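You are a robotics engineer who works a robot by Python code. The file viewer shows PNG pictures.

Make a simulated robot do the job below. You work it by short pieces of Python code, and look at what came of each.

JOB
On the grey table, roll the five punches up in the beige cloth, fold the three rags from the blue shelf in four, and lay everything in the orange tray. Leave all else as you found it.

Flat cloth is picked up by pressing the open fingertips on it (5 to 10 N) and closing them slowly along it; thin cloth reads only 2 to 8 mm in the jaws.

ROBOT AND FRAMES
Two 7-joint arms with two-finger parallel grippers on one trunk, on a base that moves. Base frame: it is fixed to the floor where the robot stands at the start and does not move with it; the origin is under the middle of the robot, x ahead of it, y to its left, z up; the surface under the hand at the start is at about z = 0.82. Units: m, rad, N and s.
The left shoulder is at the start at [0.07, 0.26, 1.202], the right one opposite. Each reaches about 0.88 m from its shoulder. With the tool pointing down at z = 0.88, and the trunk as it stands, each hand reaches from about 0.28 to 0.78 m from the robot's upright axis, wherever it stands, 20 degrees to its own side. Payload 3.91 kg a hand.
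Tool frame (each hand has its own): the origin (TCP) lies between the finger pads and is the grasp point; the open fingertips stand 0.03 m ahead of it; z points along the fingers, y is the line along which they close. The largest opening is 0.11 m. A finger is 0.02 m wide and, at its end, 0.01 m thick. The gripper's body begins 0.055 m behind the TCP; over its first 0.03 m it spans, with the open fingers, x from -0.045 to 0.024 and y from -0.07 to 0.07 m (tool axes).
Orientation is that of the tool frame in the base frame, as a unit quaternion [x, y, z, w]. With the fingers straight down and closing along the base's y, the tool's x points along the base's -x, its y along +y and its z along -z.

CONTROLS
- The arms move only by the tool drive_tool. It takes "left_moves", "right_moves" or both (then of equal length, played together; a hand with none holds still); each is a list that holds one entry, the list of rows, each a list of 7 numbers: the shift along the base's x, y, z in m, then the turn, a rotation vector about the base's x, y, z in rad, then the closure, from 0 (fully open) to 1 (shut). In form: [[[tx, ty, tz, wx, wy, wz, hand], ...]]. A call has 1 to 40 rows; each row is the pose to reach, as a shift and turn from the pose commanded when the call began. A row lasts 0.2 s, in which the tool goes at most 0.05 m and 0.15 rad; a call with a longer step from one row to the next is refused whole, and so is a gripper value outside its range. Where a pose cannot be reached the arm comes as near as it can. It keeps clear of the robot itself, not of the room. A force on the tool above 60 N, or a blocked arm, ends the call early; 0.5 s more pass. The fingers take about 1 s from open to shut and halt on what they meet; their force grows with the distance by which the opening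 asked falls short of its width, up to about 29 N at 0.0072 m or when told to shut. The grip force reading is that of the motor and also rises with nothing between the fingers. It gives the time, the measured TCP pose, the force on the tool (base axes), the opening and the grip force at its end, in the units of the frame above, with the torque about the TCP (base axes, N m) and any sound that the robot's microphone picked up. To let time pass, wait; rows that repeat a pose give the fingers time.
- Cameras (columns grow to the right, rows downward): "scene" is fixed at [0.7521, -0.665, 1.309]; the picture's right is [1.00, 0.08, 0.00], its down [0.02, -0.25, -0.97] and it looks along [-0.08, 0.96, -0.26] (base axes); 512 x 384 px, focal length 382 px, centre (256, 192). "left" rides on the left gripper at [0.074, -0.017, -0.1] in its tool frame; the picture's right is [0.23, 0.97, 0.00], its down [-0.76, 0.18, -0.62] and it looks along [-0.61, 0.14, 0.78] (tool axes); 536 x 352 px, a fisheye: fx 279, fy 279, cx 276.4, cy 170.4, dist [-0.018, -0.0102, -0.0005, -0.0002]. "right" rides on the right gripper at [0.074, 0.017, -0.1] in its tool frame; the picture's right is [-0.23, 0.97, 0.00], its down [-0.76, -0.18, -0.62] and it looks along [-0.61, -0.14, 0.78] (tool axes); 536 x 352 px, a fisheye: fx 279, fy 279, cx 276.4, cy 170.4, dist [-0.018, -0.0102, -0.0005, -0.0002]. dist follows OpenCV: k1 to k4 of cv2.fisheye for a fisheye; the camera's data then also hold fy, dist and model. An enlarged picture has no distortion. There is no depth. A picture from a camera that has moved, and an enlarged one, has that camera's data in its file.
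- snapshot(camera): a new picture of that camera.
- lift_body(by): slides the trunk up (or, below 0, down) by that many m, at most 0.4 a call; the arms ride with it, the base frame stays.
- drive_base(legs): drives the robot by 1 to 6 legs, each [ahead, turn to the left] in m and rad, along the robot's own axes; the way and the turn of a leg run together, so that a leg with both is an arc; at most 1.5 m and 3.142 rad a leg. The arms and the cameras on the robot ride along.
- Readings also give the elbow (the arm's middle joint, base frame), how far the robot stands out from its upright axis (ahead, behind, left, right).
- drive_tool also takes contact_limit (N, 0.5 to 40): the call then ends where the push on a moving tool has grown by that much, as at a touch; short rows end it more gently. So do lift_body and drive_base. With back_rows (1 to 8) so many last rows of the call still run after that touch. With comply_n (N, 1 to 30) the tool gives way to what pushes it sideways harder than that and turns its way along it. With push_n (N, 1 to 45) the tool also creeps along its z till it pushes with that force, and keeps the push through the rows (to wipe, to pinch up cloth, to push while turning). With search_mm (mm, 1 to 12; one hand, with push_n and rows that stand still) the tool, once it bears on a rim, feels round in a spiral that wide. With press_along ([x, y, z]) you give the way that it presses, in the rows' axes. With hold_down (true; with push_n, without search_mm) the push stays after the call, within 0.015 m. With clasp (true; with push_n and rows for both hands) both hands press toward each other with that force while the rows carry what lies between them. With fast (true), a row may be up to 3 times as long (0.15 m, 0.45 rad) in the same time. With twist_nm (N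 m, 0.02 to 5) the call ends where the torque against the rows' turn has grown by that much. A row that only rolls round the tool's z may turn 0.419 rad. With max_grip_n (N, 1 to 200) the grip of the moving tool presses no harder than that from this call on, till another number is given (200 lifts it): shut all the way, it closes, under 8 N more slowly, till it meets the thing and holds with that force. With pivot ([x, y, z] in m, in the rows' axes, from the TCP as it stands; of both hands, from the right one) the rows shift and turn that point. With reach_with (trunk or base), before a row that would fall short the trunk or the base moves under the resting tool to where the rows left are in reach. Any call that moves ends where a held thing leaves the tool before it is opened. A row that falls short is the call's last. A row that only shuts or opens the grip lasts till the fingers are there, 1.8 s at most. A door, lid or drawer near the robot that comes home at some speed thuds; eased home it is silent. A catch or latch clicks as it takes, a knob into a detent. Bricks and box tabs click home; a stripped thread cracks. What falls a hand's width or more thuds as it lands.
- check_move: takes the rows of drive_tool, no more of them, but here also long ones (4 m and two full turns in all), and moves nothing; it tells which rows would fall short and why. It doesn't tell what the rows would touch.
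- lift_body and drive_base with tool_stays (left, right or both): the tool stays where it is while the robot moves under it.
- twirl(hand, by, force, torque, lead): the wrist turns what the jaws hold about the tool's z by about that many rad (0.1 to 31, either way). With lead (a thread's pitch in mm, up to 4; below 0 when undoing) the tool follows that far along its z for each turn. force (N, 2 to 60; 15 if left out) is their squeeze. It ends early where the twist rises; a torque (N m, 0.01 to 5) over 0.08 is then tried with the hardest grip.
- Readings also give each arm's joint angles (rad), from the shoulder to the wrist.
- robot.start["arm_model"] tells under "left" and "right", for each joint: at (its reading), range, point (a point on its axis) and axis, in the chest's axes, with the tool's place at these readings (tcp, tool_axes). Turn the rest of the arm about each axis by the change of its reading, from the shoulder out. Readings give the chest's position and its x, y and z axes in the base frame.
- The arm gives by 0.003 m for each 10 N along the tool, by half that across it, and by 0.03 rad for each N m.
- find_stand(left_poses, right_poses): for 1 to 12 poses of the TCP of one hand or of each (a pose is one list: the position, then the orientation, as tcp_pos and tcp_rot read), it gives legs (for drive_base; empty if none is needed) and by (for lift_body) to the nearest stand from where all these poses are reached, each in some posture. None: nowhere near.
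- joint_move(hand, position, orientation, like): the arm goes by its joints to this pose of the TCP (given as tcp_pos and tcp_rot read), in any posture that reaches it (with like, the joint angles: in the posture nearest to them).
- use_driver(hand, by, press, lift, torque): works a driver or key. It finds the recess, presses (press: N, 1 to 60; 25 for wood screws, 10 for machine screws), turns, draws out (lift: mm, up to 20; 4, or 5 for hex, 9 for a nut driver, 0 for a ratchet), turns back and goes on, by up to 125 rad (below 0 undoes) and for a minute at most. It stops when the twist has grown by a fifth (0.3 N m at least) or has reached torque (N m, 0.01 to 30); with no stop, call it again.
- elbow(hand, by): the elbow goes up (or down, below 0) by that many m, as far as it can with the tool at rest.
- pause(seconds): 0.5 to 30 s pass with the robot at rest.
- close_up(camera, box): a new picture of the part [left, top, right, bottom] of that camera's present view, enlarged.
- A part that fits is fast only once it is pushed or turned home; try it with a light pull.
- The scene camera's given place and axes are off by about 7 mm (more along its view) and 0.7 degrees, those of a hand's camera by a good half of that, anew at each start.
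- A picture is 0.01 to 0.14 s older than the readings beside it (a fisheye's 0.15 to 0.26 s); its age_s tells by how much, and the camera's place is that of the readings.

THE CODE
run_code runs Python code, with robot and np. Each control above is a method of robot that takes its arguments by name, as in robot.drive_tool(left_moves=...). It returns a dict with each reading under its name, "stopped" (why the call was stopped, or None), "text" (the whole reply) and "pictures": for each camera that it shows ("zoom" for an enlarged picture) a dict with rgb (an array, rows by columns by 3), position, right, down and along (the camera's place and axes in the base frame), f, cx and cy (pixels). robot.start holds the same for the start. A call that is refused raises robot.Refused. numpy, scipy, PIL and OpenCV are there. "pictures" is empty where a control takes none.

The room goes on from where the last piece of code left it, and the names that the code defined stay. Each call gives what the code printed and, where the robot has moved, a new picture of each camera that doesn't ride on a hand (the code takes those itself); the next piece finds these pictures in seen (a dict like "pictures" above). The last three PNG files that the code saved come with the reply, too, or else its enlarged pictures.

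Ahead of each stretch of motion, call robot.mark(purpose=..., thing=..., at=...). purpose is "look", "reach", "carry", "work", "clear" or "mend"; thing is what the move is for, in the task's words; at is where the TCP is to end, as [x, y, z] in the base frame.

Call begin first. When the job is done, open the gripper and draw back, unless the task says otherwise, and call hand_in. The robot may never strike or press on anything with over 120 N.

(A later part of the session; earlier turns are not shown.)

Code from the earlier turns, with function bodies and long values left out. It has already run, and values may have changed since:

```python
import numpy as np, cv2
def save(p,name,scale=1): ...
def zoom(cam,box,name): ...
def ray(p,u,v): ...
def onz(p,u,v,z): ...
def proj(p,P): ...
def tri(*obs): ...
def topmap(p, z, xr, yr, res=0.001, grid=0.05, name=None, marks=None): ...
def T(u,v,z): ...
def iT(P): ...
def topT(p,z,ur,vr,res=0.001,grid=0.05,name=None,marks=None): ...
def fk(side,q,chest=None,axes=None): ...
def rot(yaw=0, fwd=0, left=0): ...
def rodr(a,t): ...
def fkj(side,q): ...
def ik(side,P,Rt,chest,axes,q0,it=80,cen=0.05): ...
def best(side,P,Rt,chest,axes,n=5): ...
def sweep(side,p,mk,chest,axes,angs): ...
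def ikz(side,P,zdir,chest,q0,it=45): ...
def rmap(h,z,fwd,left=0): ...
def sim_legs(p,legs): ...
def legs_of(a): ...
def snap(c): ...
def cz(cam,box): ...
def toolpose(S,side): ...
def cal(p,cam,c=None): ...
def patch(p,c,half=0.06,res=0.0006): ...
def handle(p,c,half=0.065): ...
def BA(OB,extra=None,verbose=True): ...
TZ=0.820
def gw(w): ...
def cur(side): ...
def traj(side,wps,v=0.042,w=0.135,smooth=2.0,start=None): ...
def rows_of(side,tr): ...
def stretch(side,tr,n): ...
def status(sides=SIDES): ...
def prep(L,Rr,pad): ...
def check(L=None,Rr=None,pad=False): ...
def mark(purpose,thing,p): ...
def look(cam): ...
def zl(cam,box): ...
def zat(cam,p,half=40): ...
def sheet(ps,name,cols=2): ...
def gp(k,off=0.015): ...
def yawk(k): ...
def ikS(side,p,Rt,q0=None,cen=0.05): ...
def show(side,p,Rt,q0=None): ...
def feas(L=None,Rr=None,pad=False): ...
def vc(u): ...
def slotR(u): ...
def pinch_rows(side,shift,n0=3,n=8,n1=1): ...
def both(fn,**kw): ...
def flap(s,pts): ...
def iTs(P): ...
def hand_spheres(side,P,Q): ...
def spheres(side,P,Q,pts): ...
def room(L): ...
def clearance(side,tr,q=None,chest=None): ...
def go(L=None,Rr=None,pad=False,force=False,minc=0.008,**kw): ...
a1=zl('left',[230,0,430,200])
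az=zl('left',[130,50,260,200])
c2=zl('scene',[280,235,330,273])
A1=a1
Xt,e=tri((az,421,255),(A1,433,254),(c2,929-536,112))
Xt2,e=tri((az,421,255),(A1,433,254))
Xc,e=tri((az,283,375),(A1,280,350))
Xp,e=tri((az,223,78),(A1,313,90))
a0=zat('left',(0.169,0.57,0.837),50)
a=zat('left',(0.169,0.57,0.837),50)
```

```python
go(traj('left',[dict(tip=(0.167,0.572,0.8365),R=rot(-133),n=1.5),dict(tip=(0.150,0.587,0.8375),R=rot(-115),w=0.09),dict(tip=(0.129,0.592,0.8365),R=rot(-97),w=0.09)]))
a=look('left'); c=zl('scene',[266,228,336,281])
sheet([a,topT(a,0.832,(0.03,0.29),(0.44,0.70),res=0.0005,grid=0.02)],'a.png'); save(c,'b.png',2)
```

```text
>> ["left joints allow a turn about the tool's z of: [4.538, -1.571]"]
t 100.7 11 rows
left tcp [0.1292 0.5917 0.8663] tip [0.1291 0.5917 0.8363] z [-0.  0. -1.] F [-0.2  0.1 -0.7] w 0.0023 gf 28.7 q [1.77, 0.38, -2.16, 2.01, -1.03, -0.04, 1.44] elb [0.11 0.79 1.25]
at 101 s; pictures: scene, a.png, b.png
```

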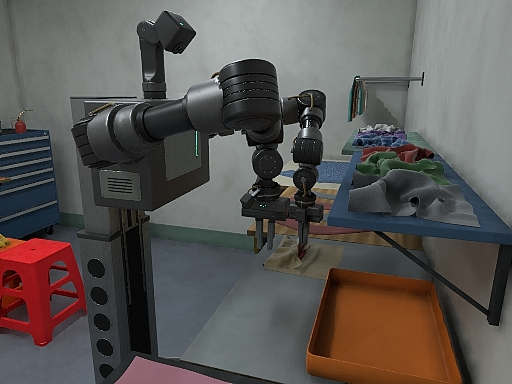

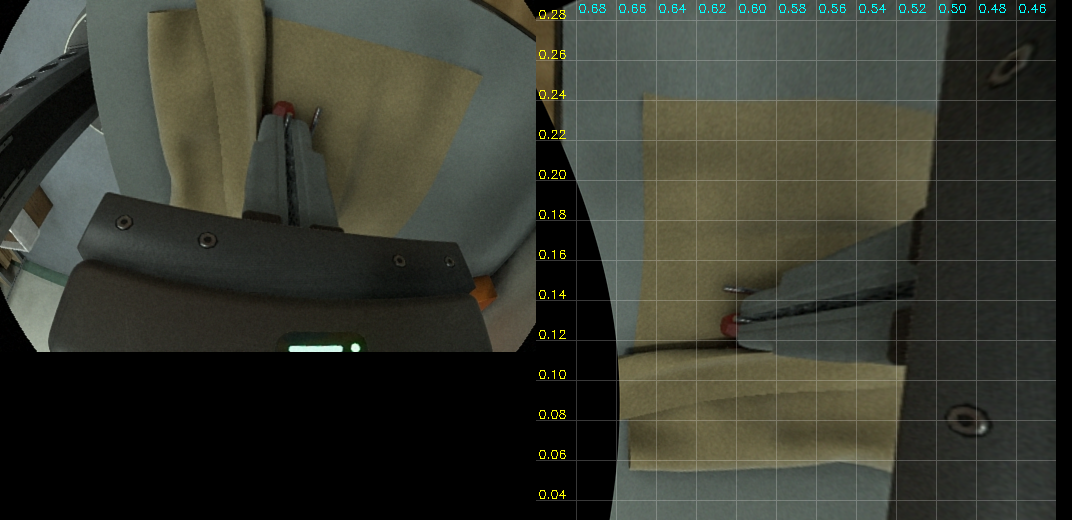

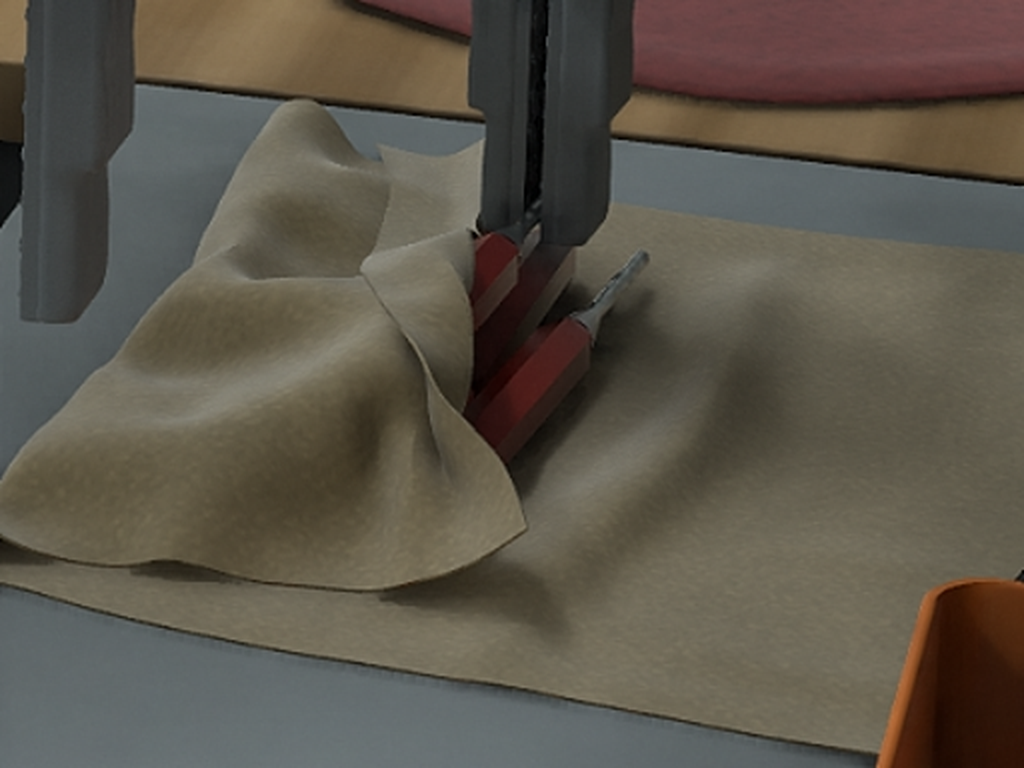

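```python
go(traj('left',[dict(tip=(0.124,0.592,0.8352),n=2),dict(g=gw(0.012),n=2)],smooth=1))
mark('reach','far edge of the beige cloth',(0.226,0.618,0.852))
L=traj('left',[dict(tip=(0.126,0.594,0.868),v=0.015),dict(tip=(0.20,0.622,0.875),R=rot(-165,9),g=gw(0.028)),dict(tip=(0.232,0.620,0.853),R=rot(-183,12),v=0.02)])
Rr=traj('right',[dict(tip=(0.17,0.40,0.895),R=rot(155,8),g=gw(0.028)),dict(tip=(0.212,0.428,0.853),R=rot(177,12),v=0.02)])
print(len(L),len(Rr))
go(L,Rr)
a=look('left'); b=look('right'); c=zl('scene',[256,222,356,297])
sheet([a,b,topT(a,0.823,(0.02,0.28),(0.44,0.70),res=0.0005,grid=0.02),topT(b,0.823,(0.02,0.28),(0.36,0.62),res=0.0005,grid=0.02)],'a.png'); save(c,'b.png',2)
```

```text
>> ["left joints allow a turn about the tool's z of: [4.538, -1.571]"]
t 102.8 5 rows
left tcp [0.1241 0.5917 0.8652] tip [0.1241 0.5917 0.8352] z [ 0.  0. -1.] F [-0.4  0.2  0.4] w 0.013 gf 0.2 q [1.76, 0.38, -2.16, 2.03, -1.03, -0.06, 1.45] elb [0.11 0.79 1.25]
16 14
  clearance left row 15 0.024 ('j5', 'blue shelf')
  >> ["left joints allow a turn about the tool's z of: [2.793, -3.316]", "right joints allow a turn about the tool's z of: [2.967, -3.316]"]
t 106.5 16 rows
left tcp [0.2255 0.6204 0.8826] tip [0.2317 0.6204 0.8533] z [ 0.21  0.   -0.98] F [-0.6  0.1  0.5] w 0.0279 gf 0.1 q [1.8, 0.43, -2.18, 1.83, -0.98, -0.13, -0.27] elb [0.1  0.81 1.26]
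right tcp [0.2056 0.4281 0.8822] tip [0.2119 0.4281 0.8529] z [ 0.21 -0.   -0.98] F [ 0.  -0.2  0.6] w 0.0281 gf 0.1 q [1.78, -0.13, -2.14, 1.56, -1.0, 0.01, 0.18] elb [0.12 0.23 1.26]
at 107 s; pictures: scene, a.png, b.png
```

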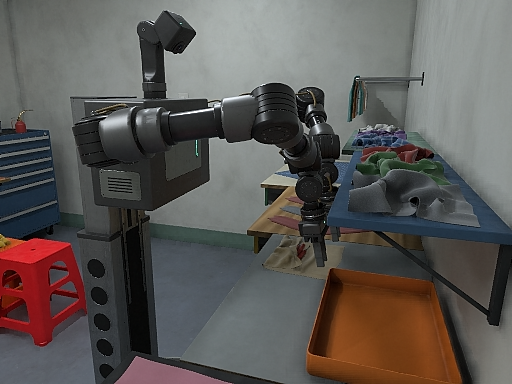

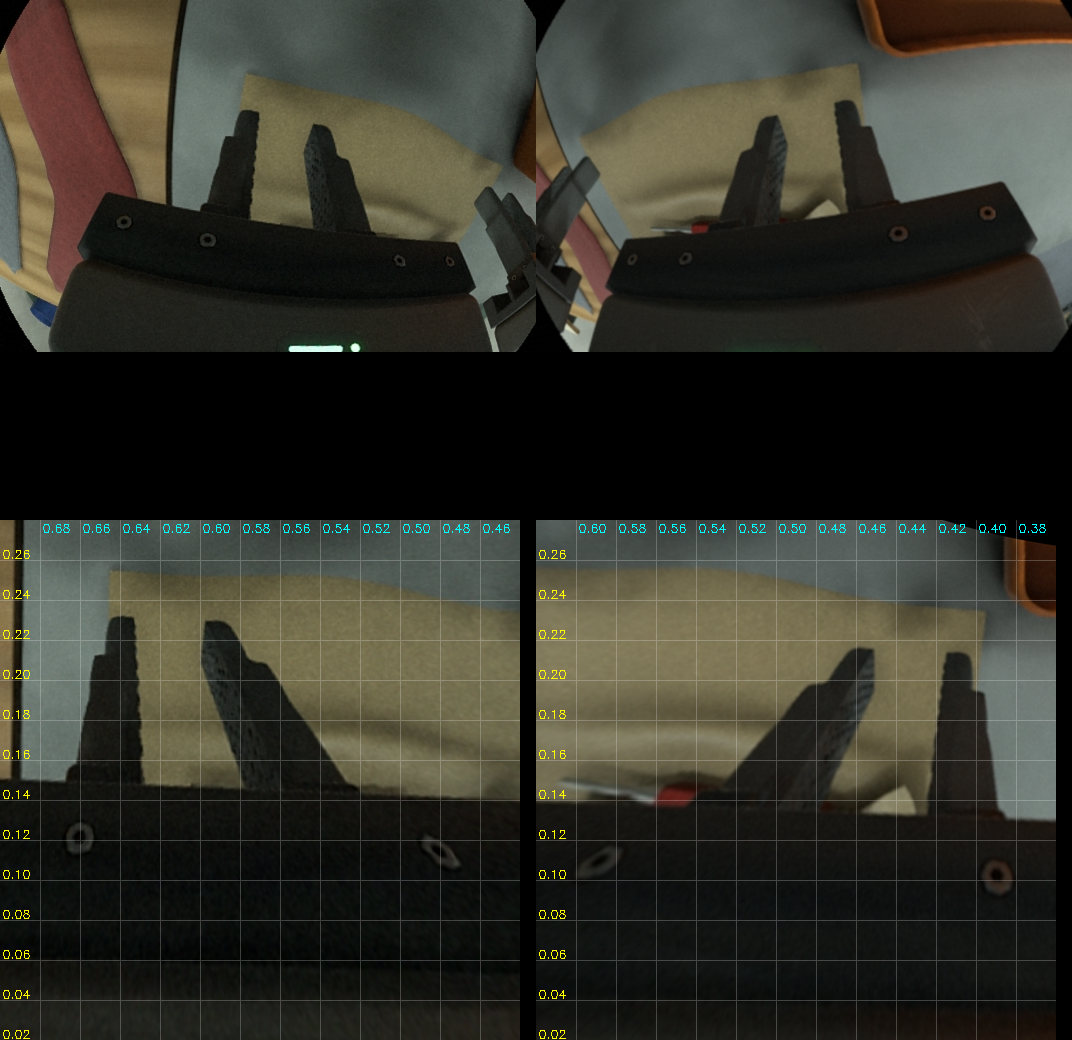

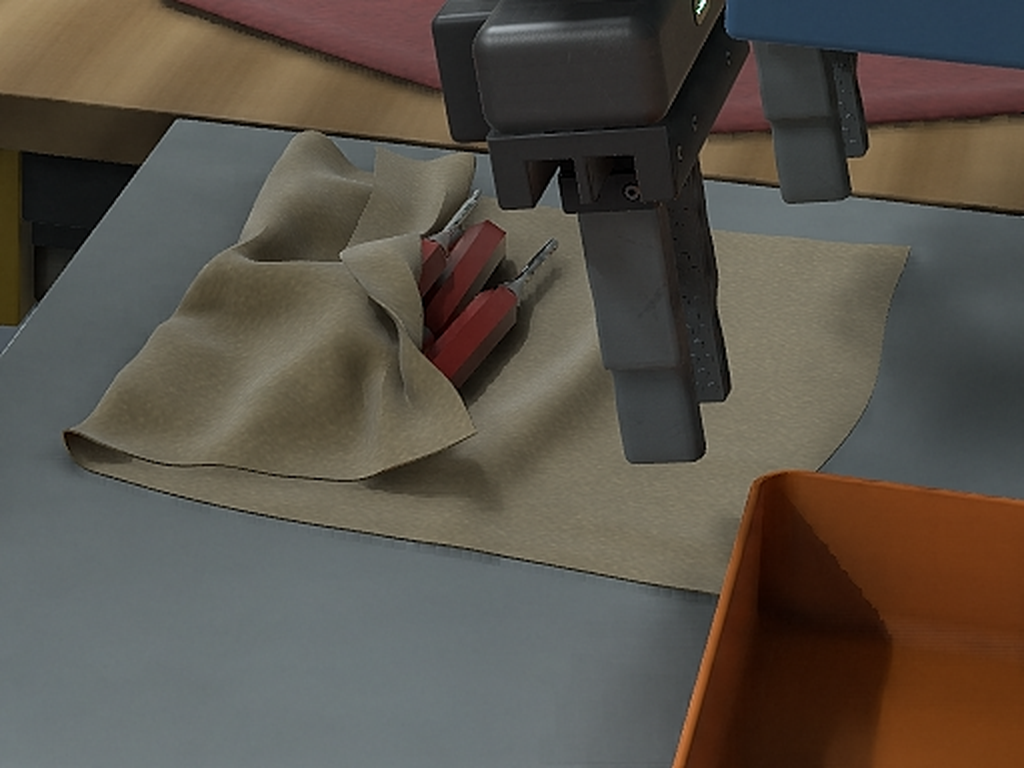

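```python
go(traj('left',[dict(tip=(0.242,0.617,0.8257),R=rot(-183,14),v=0.012)]),traj('right',[dict(tip=(0.226,0.427,0.8257),R=rot(177,14),v=0.012)]))
mark('work','pinch the far edge of the beige cloth',(0.234,0.603,0.853))
go(pinch_rows('left',(-0.0007,-0.014),n=7,n1=2),pinch_rows('right',(0.0007,0.014),n=7,n1=2),push_n=7,press_along=[0,0,-1])
a=look('left'); b=look('right'); c=zl('scene',[256,222,356,297])
sheet([zat('left',(0.24,0.605,0.83),60),zat('right',(0.226,0.44,0.83),60)],'a.png'); save(c,'b.png',2)
```

```text
clearance left row 4 0.015 ('j5', 'blue shelf')
  >> ["left joints allow a turn about the tool's z of: [2.793, -3.491]", "right joints allow a turn about the tool's z of: [3.142, -3.316]"]
t 108.0 5 rows
left tcp [0.235  0.6171 0.8549] tip [0.2422 0.6171 0.8258] z [ 0.24  0.   -0.97] F [-0.4 -0.1  0.3] w 0.0279 gf 0.1 q [1.7, 0.43, -2.14, 1.77, -0.98, -0.21, -0.32] elb [0.1  0.81 1.23]
right tcp [0.219  0.4269 0.8546] tip [0.2262 0.4269 0.8255] z [ 0.24  0.   -0.97] F [-0.1  0.1  0.5] w 0.0281 gf 0.1 q [1.7, -0.13, -2.13, 1.48, -1.02, -0.07, 0.11] elb [0.12 0.23 1.23]
  clearance left row 0 0.014 ('j5', 'blue shelf')
  off left [-0.0012  0.0002 -0.0028] 0.007
  >> ["left joints allow a turn about the tool's z of: [2.793, -3.316]", "right joints allow a turn about the tool's z of: [3.142, -3.316]"]
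t 110.7 12 rows
left tcp [0.2331 0.6033 0.8521] tip [0.2405 0.6034 0.823 ] z [ 0.25  0.   -0.97] F [-0.4  1.7  6.9] w 0.0021 gf 9.8 q [1.69, 0.4, -2.13, 1.76, -0.99, -0.23, -0.29] elb [0.11 0.8  1.23]
right tcp [0.2187 0.4408 0.8533] tip [0.2261 0.4409 0.8242] z [ 0.25  0.   -0.97] F [ 0.1 -1.2  7.3] w 0.0019 gf 19.4 q [1.69, -0.17, -2.12, 1.44, -1.03, -0.06, 0.1] elb [0.12 0.24 1.23]
at 111 s; pictures: scene, a.png, b.png
```

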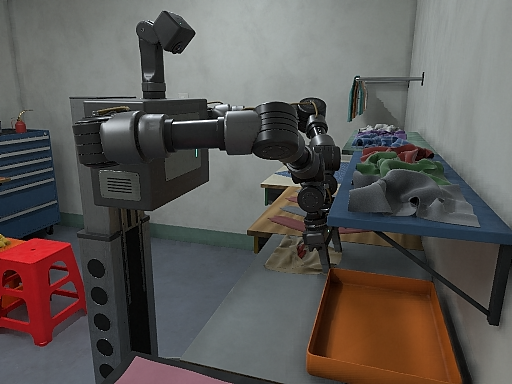

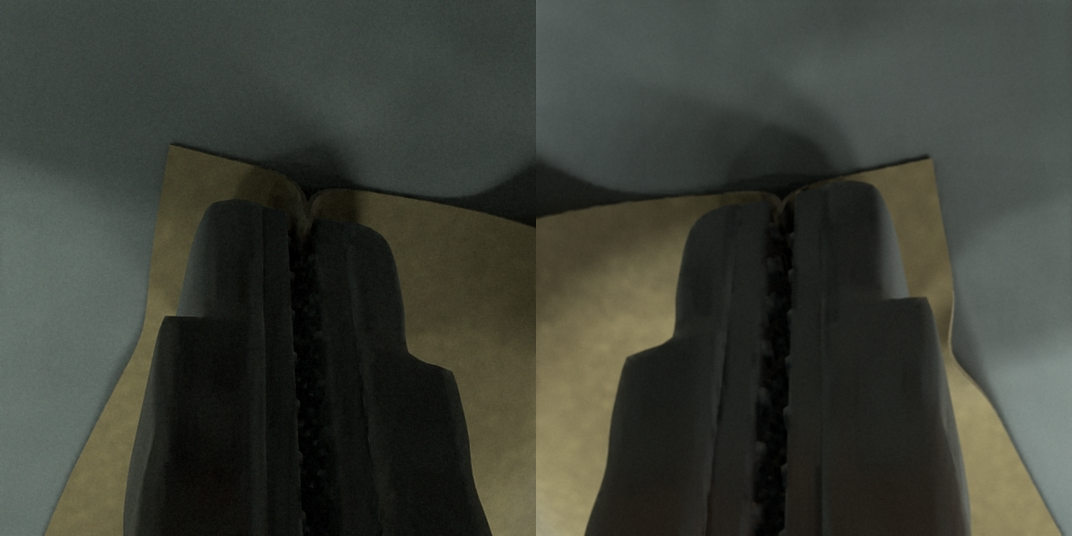

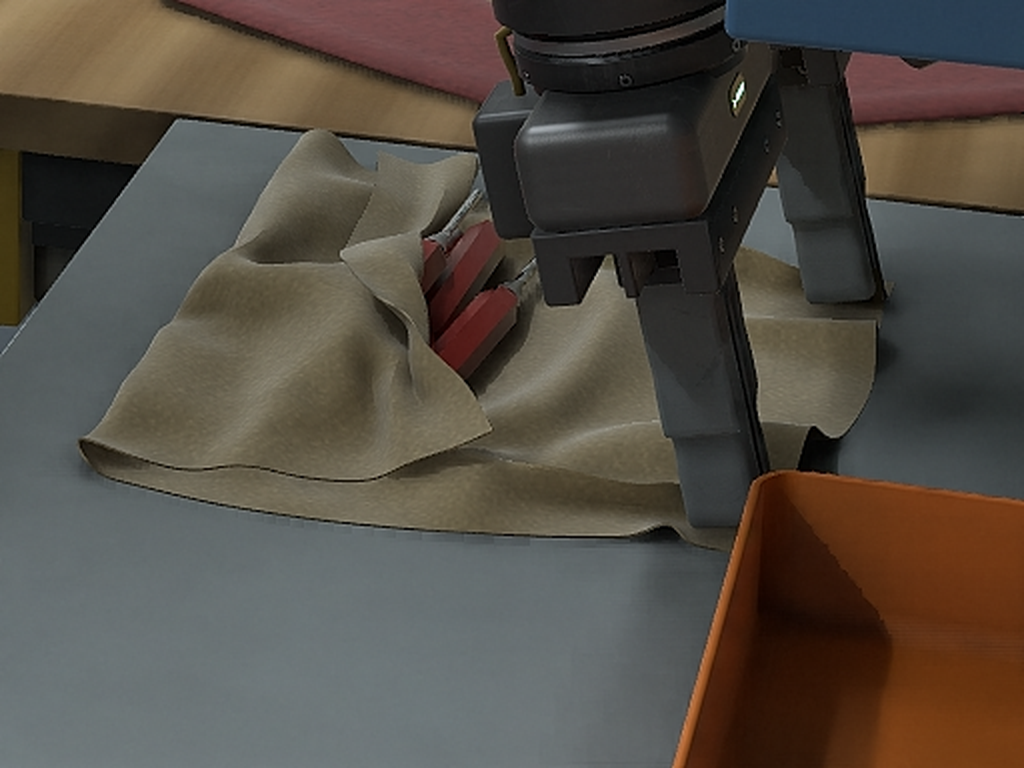

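```python
VV={'left':0.607,'right':0.439}; DU={'left':0.003,'right':-0.003}; Y2={'left':-182,'right':178}
def tail(s,pts): return [dict(tip=(u_+DU[s],VV[s]+dv,TZ+h),R=rot(Y2[s],f),v=v_) for u_,h,f,v_,dv in pts]
def first(s):
    t=iT(cur(s)[0]+0.03*cur(s)[1][:,2]); return [dict(tip=(t[0]+0.008,VV[s],TZ+0.009),R=rot(Y2[s],18),v=0.008)]
pts=[(0.294,0.012,31,0.012,0.006),(0.283,0.055,31,0.012,0.008),(0.247,0.115,28,0.012,0.010),(0.21,0.148,22,0.014,0.012)]
L,Rr=both(lambda s:first(s)+tail(s,pts),w=0.08)
print([round(x[0],3) for x in clearance('left',L)]); print([round(x[0],3) for x in clearance('right',Rr)])
mark('work','wrap the long end of the beige cloth round the punches',(0.2,0.62,TZ+0.176))
go(L,Rr)
a=look('left'); b=look('right'); c=zl('scene',[250,200,370,290])
sheet([a,b],'a.png'); save(c,'b.png',2)
```

```text
[0.017, 0.02, 0.021, 0.02, 0.02, 0.02, 0.022, 0.026, 0.029, 0.035, 0.039, 0.029, 0.019, 0.009, -0.001, -0.01, -0.011, -0.006, -0.001, 0.0]
[0.034, 0.035, 0.035, 0.031, 0.024, 0.019, 0.023, 0.034, 0.045, 0.049, 0.048, 0.038, 0.028, 0.018, 0.008, -0.001, -0.006, -0.004, 0.002, 0.006, 0.007]
  clearance left row 16 -0.011 ('camera', 'blue shelf')
Traceback (most recent call last):
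  File "code48", line 10, in <module>
    go(L,Rr)
    ~~^^^^^^
  File "code34", line 43, in go
    if c[k][0]<minc: raise RuntimeError('not moved: too near')
                     ^^^^^^^^^^^^^^^^^^^^^^^^^^^^^^^^^^^^^^^^^
RuntimeError: not moved: too near
at 111 s; pictures: scene
```

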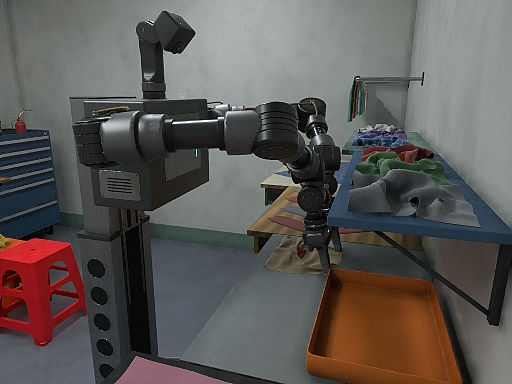

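```python
pts=[(0.294,0.012,32,0.012,0.006),(0.275,0.05,36,0.012,0.008),(0.218,0.105,38,0.014,0.010),(0.172,0.145,34,0.012,0.012),(0.14,0.165,24,0.012,0.012)]
L,Rr=both(lambda s:first(s)+tail(s,pts),w=0.08)
print([round(x[0],3) for x in clearance('left',L)]); print([round(x[0],3) for x in clearance('right',Rr)]); print(feas(L,Rr))
mark('work','wrap the long end of the beige cloth round the punches',(0.13,0.62,TZ+0.192))
go(L,Rr)
a=look('left'); b=look('right'); c=zl('scene',[250,200,370,290])
sheet([a,b],'a.png'); save(c,'b.png',2)
```

```text
[0.017, 0.02, 0.021, 0.022, 0.022, 0.025, 0.031, 0.037, 0.044, 0.052, 0.044, 0.039, 0.036, 0.038, 0.041, 0.046, 0.051, 0.057, 0.062, 0.065, 0.067, 0.068, 0.069, 0.069]
[0.034, 0.035, 0.035, 0.03, 0.023, 0.019, 0.023, 0.033, 0.044, 0.056, 0.052, 0.046, 0.042, 0.042, 0.044, 0.049, 0.054, 0.059, 0.065, 0.072, 0.077, 0.08, 0.081, 0.083, 0.083]
(True, 'every row is in reach')
  clearance left row 0 0.017 ('j5', 'blue shelf')
  clearance right row 5 0.019 ('body', 'tray front')
  off left [ 0.0009 -0.0002 -0.003 ] 0.004
  off right [ 0.0007  0.0006 -0.0032] 0.009
  >> ["left joints allow a turn about the tool's z of: [3.142, -2.618]", "right joints allow a turn about the tool's z of: [2.443, -3.665]"]
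t 116.4 25 rows
left tcp [0.1317 0.6188 1.0094] tip [0.1439 0.6187 0.982 ] z [ 0.41 -0.   -0.91] F [-0.4  0.  -0.3] w 0.0021 gf 9.9 q [2.1, 0.48, -2.07, 2.43, -1.19, -0.26, 0.26] elb [0.06 0.82 1.37]
right tcp [0.1255 0.4516 1.0092] tip [0.1375 0.4515 0.9817] z [ 0.4  -0.   -0.92] F [-0.2  0.3  0.2] w 0.0019 gf 19.5 q [2.07, -0.2, -1.9, 1.96, -1.23, -0.05, 0.6] elb [0.07 0.25 1.37]
at 116 s; pictures: scene, a.png, b.png
```

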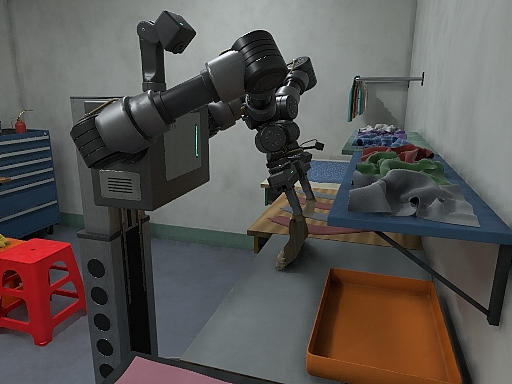

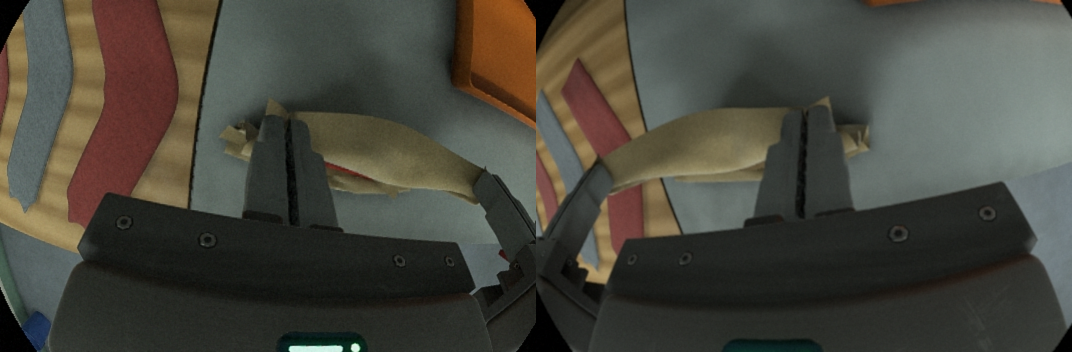

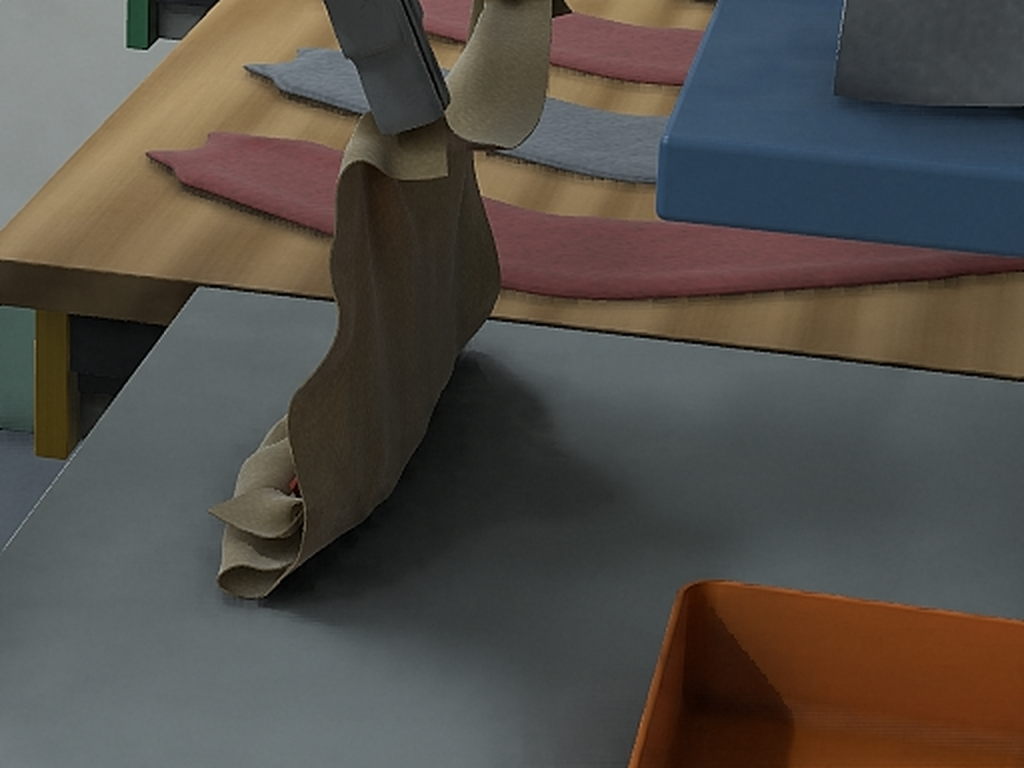

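```python
a1=zl('left',[205,90,325,200]); a2=zl('left',[300,110,420,215]); b1=zl('right',[240,90,350,190]); c2=zl('scene',[268,238,312,276])
sheet([a1,a2,b1,c2],'a.png')
sheet([topT(a,0.835,(0.02,0.22),(0.38,0.70),res=0.0005,grid=0.02),topT(b,0.835,(0.02,0.22),(0.38,0.70),res=0.0005,grid=0.02)],'b.png',cols=1)
```

```text
at 116 s; pictures: a.png, b.png
```

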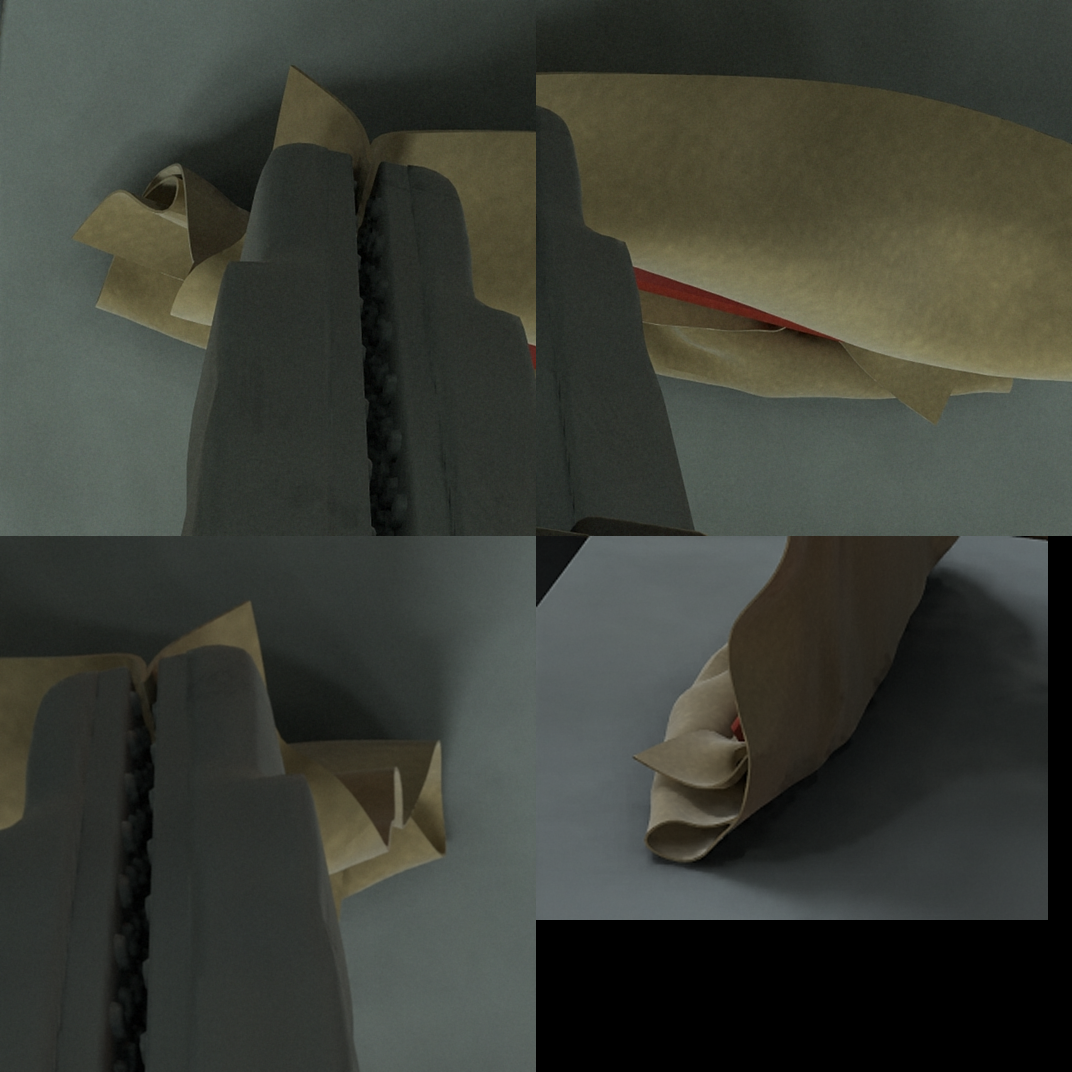

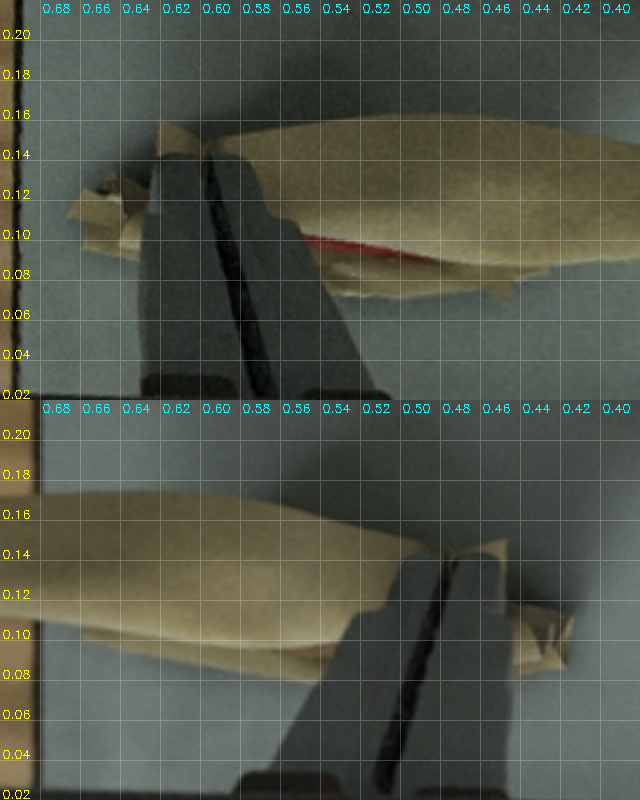

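```python
ce=np.array([0.101,0.016]); ea,eb=0.024,0.015
ph=np.radians(np.linspace(-90,180,541)); E=ce+np.stack([ea*np.cos(ph),eb*np.sin(ph)],1); Tn=np.stack([-ea*np.sin(ph),eb*np.cos(ph)],1); Tn/=np.linalg.norm(Tn,axis=1)[:,None]
sE=np.r_[0,np.cumsum(np.linalg.norm(np.diff(E,axis=0),axis=1))]
p_now=np.array([0.1407,0.162]); d=p_now-E; i0=np.argmin(np.abs(d[:,0]*Tn[:,1]-d[:,1]*Tn[:,0])+((d*Tn).sum(1)<0)); Ltot=sE[i0]+np.linalg.norm(d[i0]); print(Ltot)
inv=E+Tn*(Ltot-0.001-sE)[:,None]; ang=np.degrees(np.arctan2(Tn[:,1],Tn[:,0]))%360
pts=[]
for A_,f in ((100,16),(120,6),(140,-4),(160,-12),(178,-16),(190,-16)):
    i=np.argmin(np.abs(ang-A_)); pts.append((float(inv[i,0]),float(inv[i,1]),f,0.018 if A_<170 else 0.01,0.012))
print(np.round(pts,3))
L,Rr=both(lambda s:tail(s,pts),w=0.1); print(feas(L,Rr))
mark('work','wrap the long end of the beige cloth round the punches',(-0.01,0.62,TZ+0.04))
go(L,Rr)
a=look('left'); b=look('right'); c=zl('scene',[240,215,330,283])
sheet([a,b,topT(a,0.835,(-0.04,0.20),(0.42,0.70),res=0.00053,grid=0.02),topT(b,0.835,(-0.04,0.20),(0.38,0.66),res=0.00053,grid=0.02)],'a.png'); save(c,'b.png',2)
```

```text
0.1778794225508082
[[ 9.90e-02  1.59e-01  1.60e+01  1.80e-02  1.20e-02]
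 [ 5.30e-02  1.42e-01  6.00e+00  1.80e-02  1.20e-02]
 [ 1.70e-02  1.12e-01 -4.00e+00  1.80e-02  1.20e-02]
 [-6.00e-03  7.20e-02 -1.20e+01  1.80e-02  1.20e-02]
 [-1.40e-02  3.50e-02 -1.60e+01  1.00e-02  1.20e-02]
 [-1.20e-02  1.10e-02 -1.60e+01  1.00e-02  1.20e-02]]
(True, 'every row is in reach')
  >> ["left joints allow a turn about the tool's z of: [2.967, -2.793]", "right joints allow a turn about the tool's z of: [2.618, -3.665]"]
t 120.3 18 rows
left tcp [-0.0011  0.6191  0.8601] tip [-0.0094  0.6192  0.8313] z [-0.28  0.   -0.96] F [ 0.   0.  -0.1] w 0.0021 gf 9.4 q [1.71, 0.47, -2.17, 2.29, -1.03, 0.04, 0.1] elb [0.1  0.82 1.23]
right tcp [-0.0068  0.4509  0.8602] tip [-0.0149  0.4508  0.8313] z [-0.27 -0.   -0.96] F [0.4 0.3 0.3] w 0.0019 gf 19.2 q [1.64, -0.16, -1.97, 1.87, -1.04, 0.2, 0.48] elb [0.12 0.24 1.22]
at 120 s; pictures: scene, a.png, b.png
```

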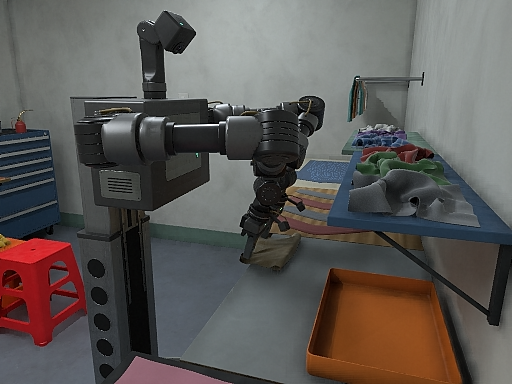

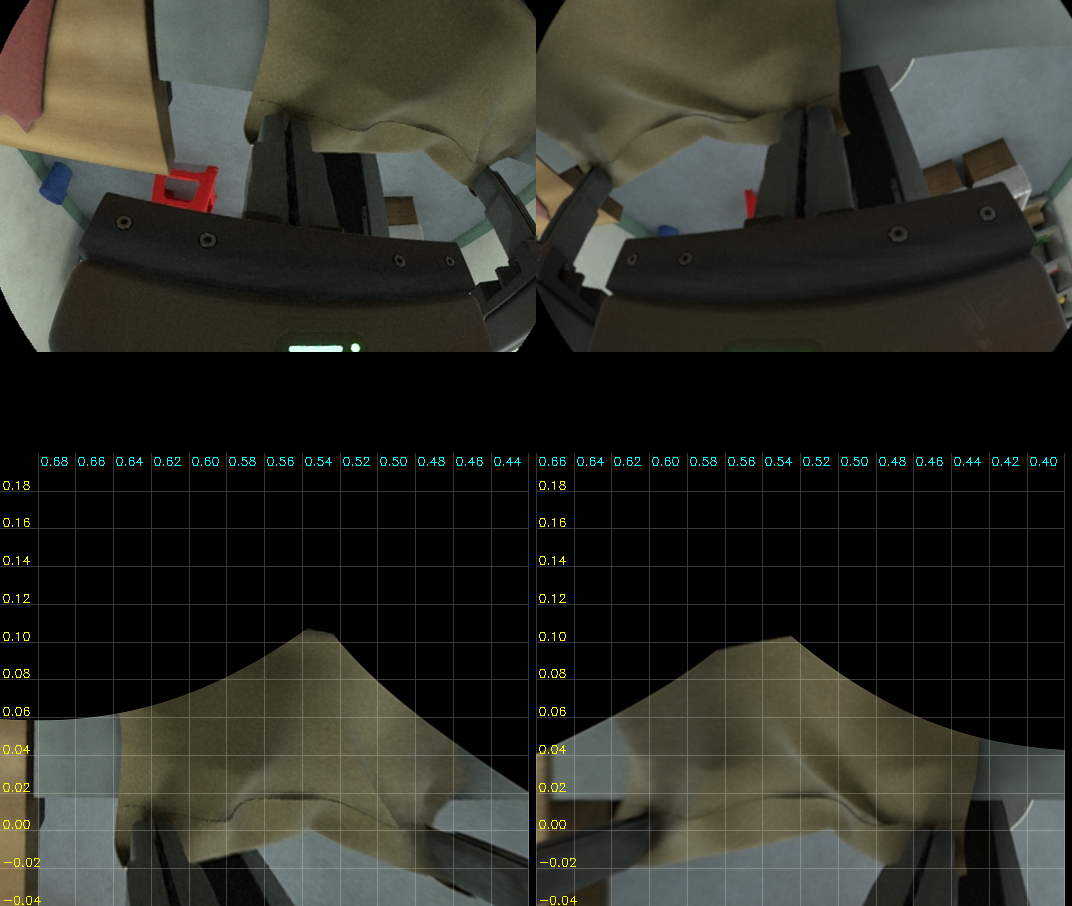

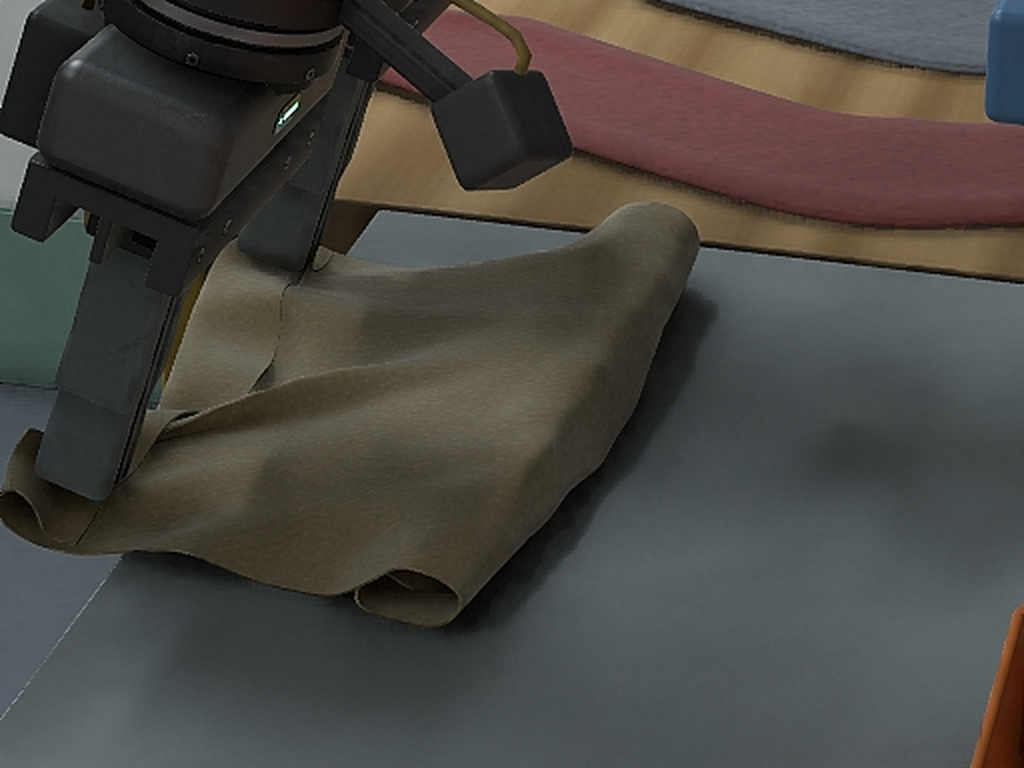

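```python
mark('clear','far edge of the beige cloth',(0.05,0.68,0.96))
L=traj('left',[dict(tip=(-0.010,0.622,0.831),g=gw(0.02),n=2),dict(tip=(-0.018,0.625,0.865),v=0.015),dict(tip=(0.05,0.72,0.95),R=rot(-130,0),v=0.03)])
Rr=traj('right',[dict(tip=(-0.016,0.448,0.831),g=gw(0.02),n=2),dict(tip=(-0.024,0.448,0.865),v=0.015),dict(tip=(0.05,0.47,0.90),R=rot(125,0),g=gw(0.06)),dict(tip=(0.098,0.533,0.878),R=rot(86,0),g=gw(0.08))])
print(len(L),len(Rr))
go(L,Rr,pad=True)
a=look('left'); b=look('right'); c=zl('scene',[240,215,330,283])
sheet([a,b,topT(a,0.835,(-0.04,0.20),(0.42,0.70),res=0.00053,grid=0.02),topT(b,0.835,(-0.04,0.20),(0.38,0.66),res=0.00053,grid=0.02)],'a.png'); save(c,'b.png',2)
```

```text
14 19
  >> ["left joints allow a turn about the tool's z of: [3.84, -2.094]", "right joints allow a turn about the tool's z of: [1.222, -1.92]"]
t 124.4 19 rows
left tcp [0.0503 0.72   0.9803] tip [0.0503 0.7201 0.9503] z [-0.  0. -1.] F [-0.3 -0.1  0. ] w 0.0193 gf 0.0 q [2.14, 0.81, -2.19, 2.44, -1.16, 0.11, 0.83] elb [-0.01  0.93  1.34]
right tcp [0.0981 0.5331 0.9085] tip [0.098  0.5331 0.8785] z [-0.  0. -1.] F [0.4 0.1 0.3] w 0.0798 gf 0.0 q [1.7, -0.33, -1.84, 1.45, -1.27, 0.16, 1.86] elb [0.09 0.3  1.24]
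at 124 s; pictures: scene, a.png, b.png
```

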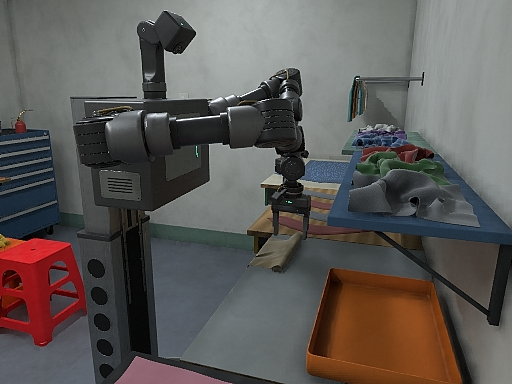

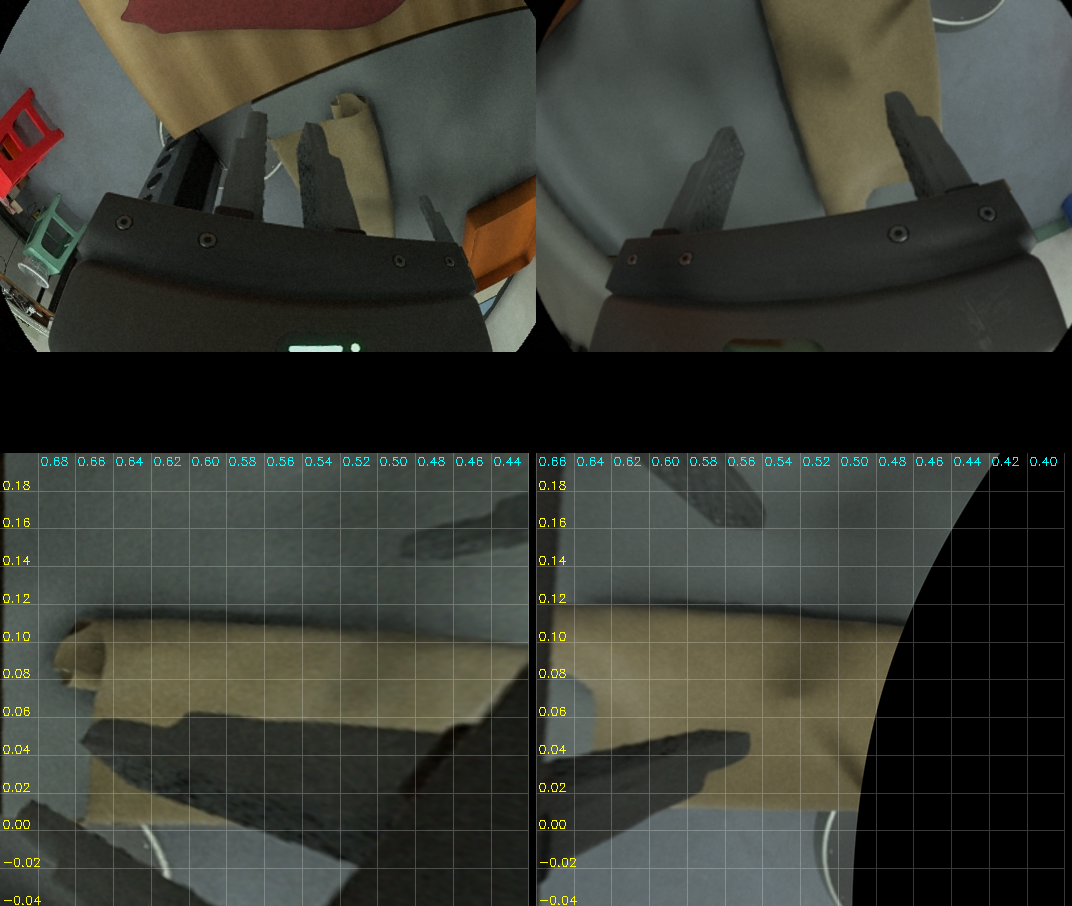

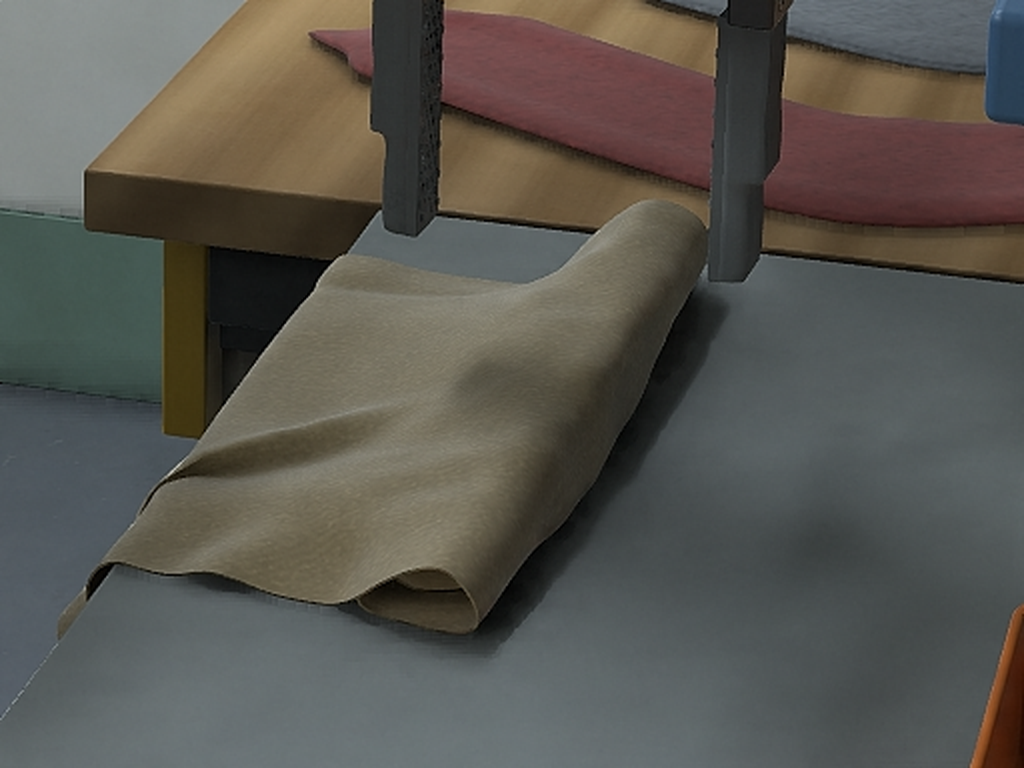

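```python
mark('reach','roll of punches',(0.089,0.544,0.853))
go(Rr=traj('right',[dict(tip=(0.089,0.544,0.858),R=rot(85),g=gw(0.072),v=0.015),dict(tip=(0.089,0.544,0.8237),v=0.012)]))
try:
    go(Rr=traj('right',[dict(g=gw(0.034),n=6),dict(g=1.0,n=2)],smooth=0),max_grip_n=12)
except RuntimeError as e: print(e)
b=look('right'); c=zl('scene',[240,215,330,283])
sheet([b,topT(b,0.835,(-0.04,0.20),(0.38,0.66),res=0.00053,grid=0.02)],'a.png'); save(c,'b.png',2)
```

```text
>> ["right joints allow a turn about the tool's z of: [1.222, -4.887]"]
t 126.3 7 rows
right tcp [0.0894 0.5437 0.8535] tip [0.0895 0.5438 0.8235] z [ 0.  0. -1.] F [0.1 0.  0.3] w 0.0718 gf 0.0 q [1.59, -0.38, -1.92, 1.38, -1.22, 0.08, 1.85] elb [0.09 0.32 1.2 ]
  >> ["right joints allow a turn about the tool's z of: [1.222, -4.887]"]
t 134.1 8 rows
right tcp [0.0891 0.5441 0.8534] tip [0.0893 0.5442 0.8234] z [ 0.01  0.   -1.  ] F [-0.6 -0.1  1. ] w 0.0418 gf 9.8 q [1.6, -0.39, -1.94, 1.39, -1.2, 0.09, 1.86] elb [0.09 0.32 1.2 ]
at 134 s; pictures: scene, a.png, b.png
```

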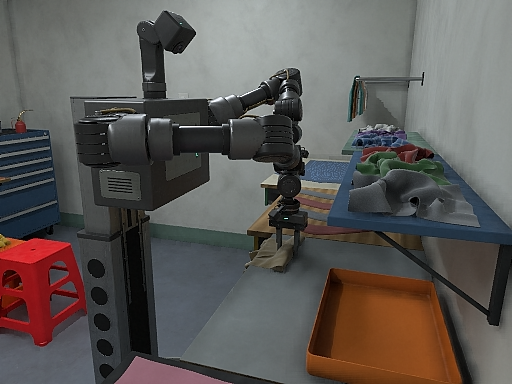

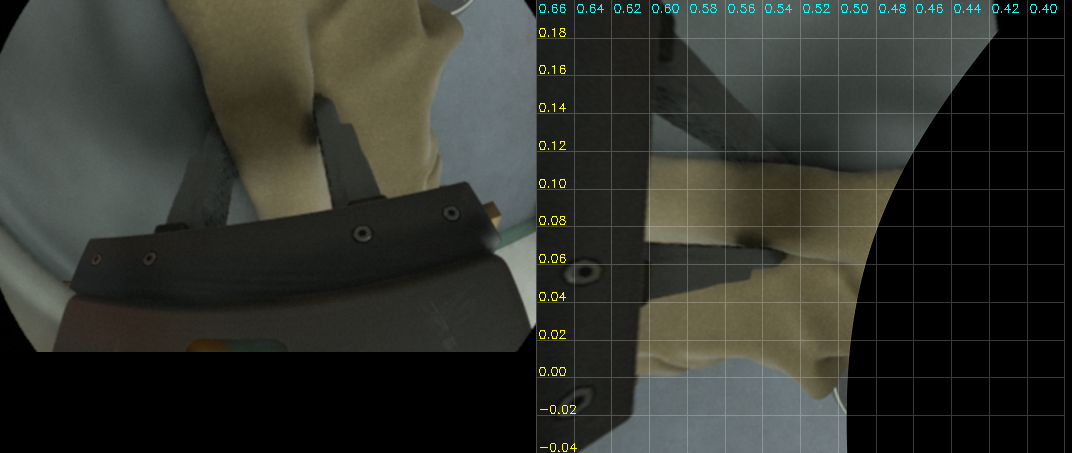

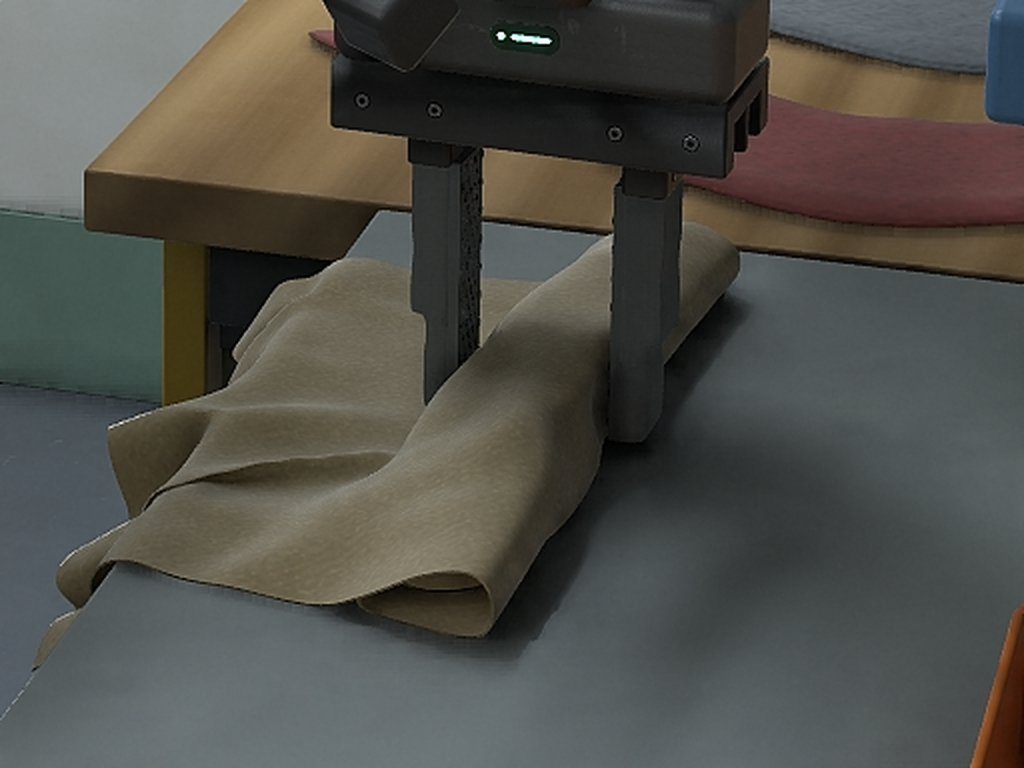

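```python
mark('work','roll of punches, to trail the loose end under it',(0.175,0.36,TZ+0.15))
try:
    go(Rr=traj('right',[dict(tip=(0.10,0.54,0.838),v=0.008),dict(tip=(0.15,0.47,0.90),R=rot(88),v=0.022),dict(tip=(0.172,0.38,0.945),R=rot(90),v=0.022)]))
except RuntimeError as e: print(e)
a=look('left'); b=look('right'); c=zl('scene',[240,200,360,290])
sheet([a,b],'a.png'); save(c,'b.png',2)
```

```text
off right [-0.045   0.1222 -0.0735] 0.059
  >> ["right joints allow a turn about the tool's z of: [1.222, -2.793]", 'stopped in row 7 (right hand): the held thing left the tool; the commanded pose is now the measured one']
STOPPED stopped in row 7 (right hand): the held thing left the tool; the commanded pose is now the measured one
t 135.8 14 rows
right tcp [0.127  0.5022 0.9015] tip [0.127  0.5022 0.8715] z [ 0.  0. -1.] F [0.  0.  0.3] w 0.017 gf 0.0 q [1.7, -0.26, -1.88, 1.46, -1.24, 0.16, 1.78] elb [0.11 0.28 1.24]
stopped: stopped in row 7 (right hand): the held thing left the tool; the commanded pose is now the measured one
at 136 s; pictures: scene, a.png, b.png
```

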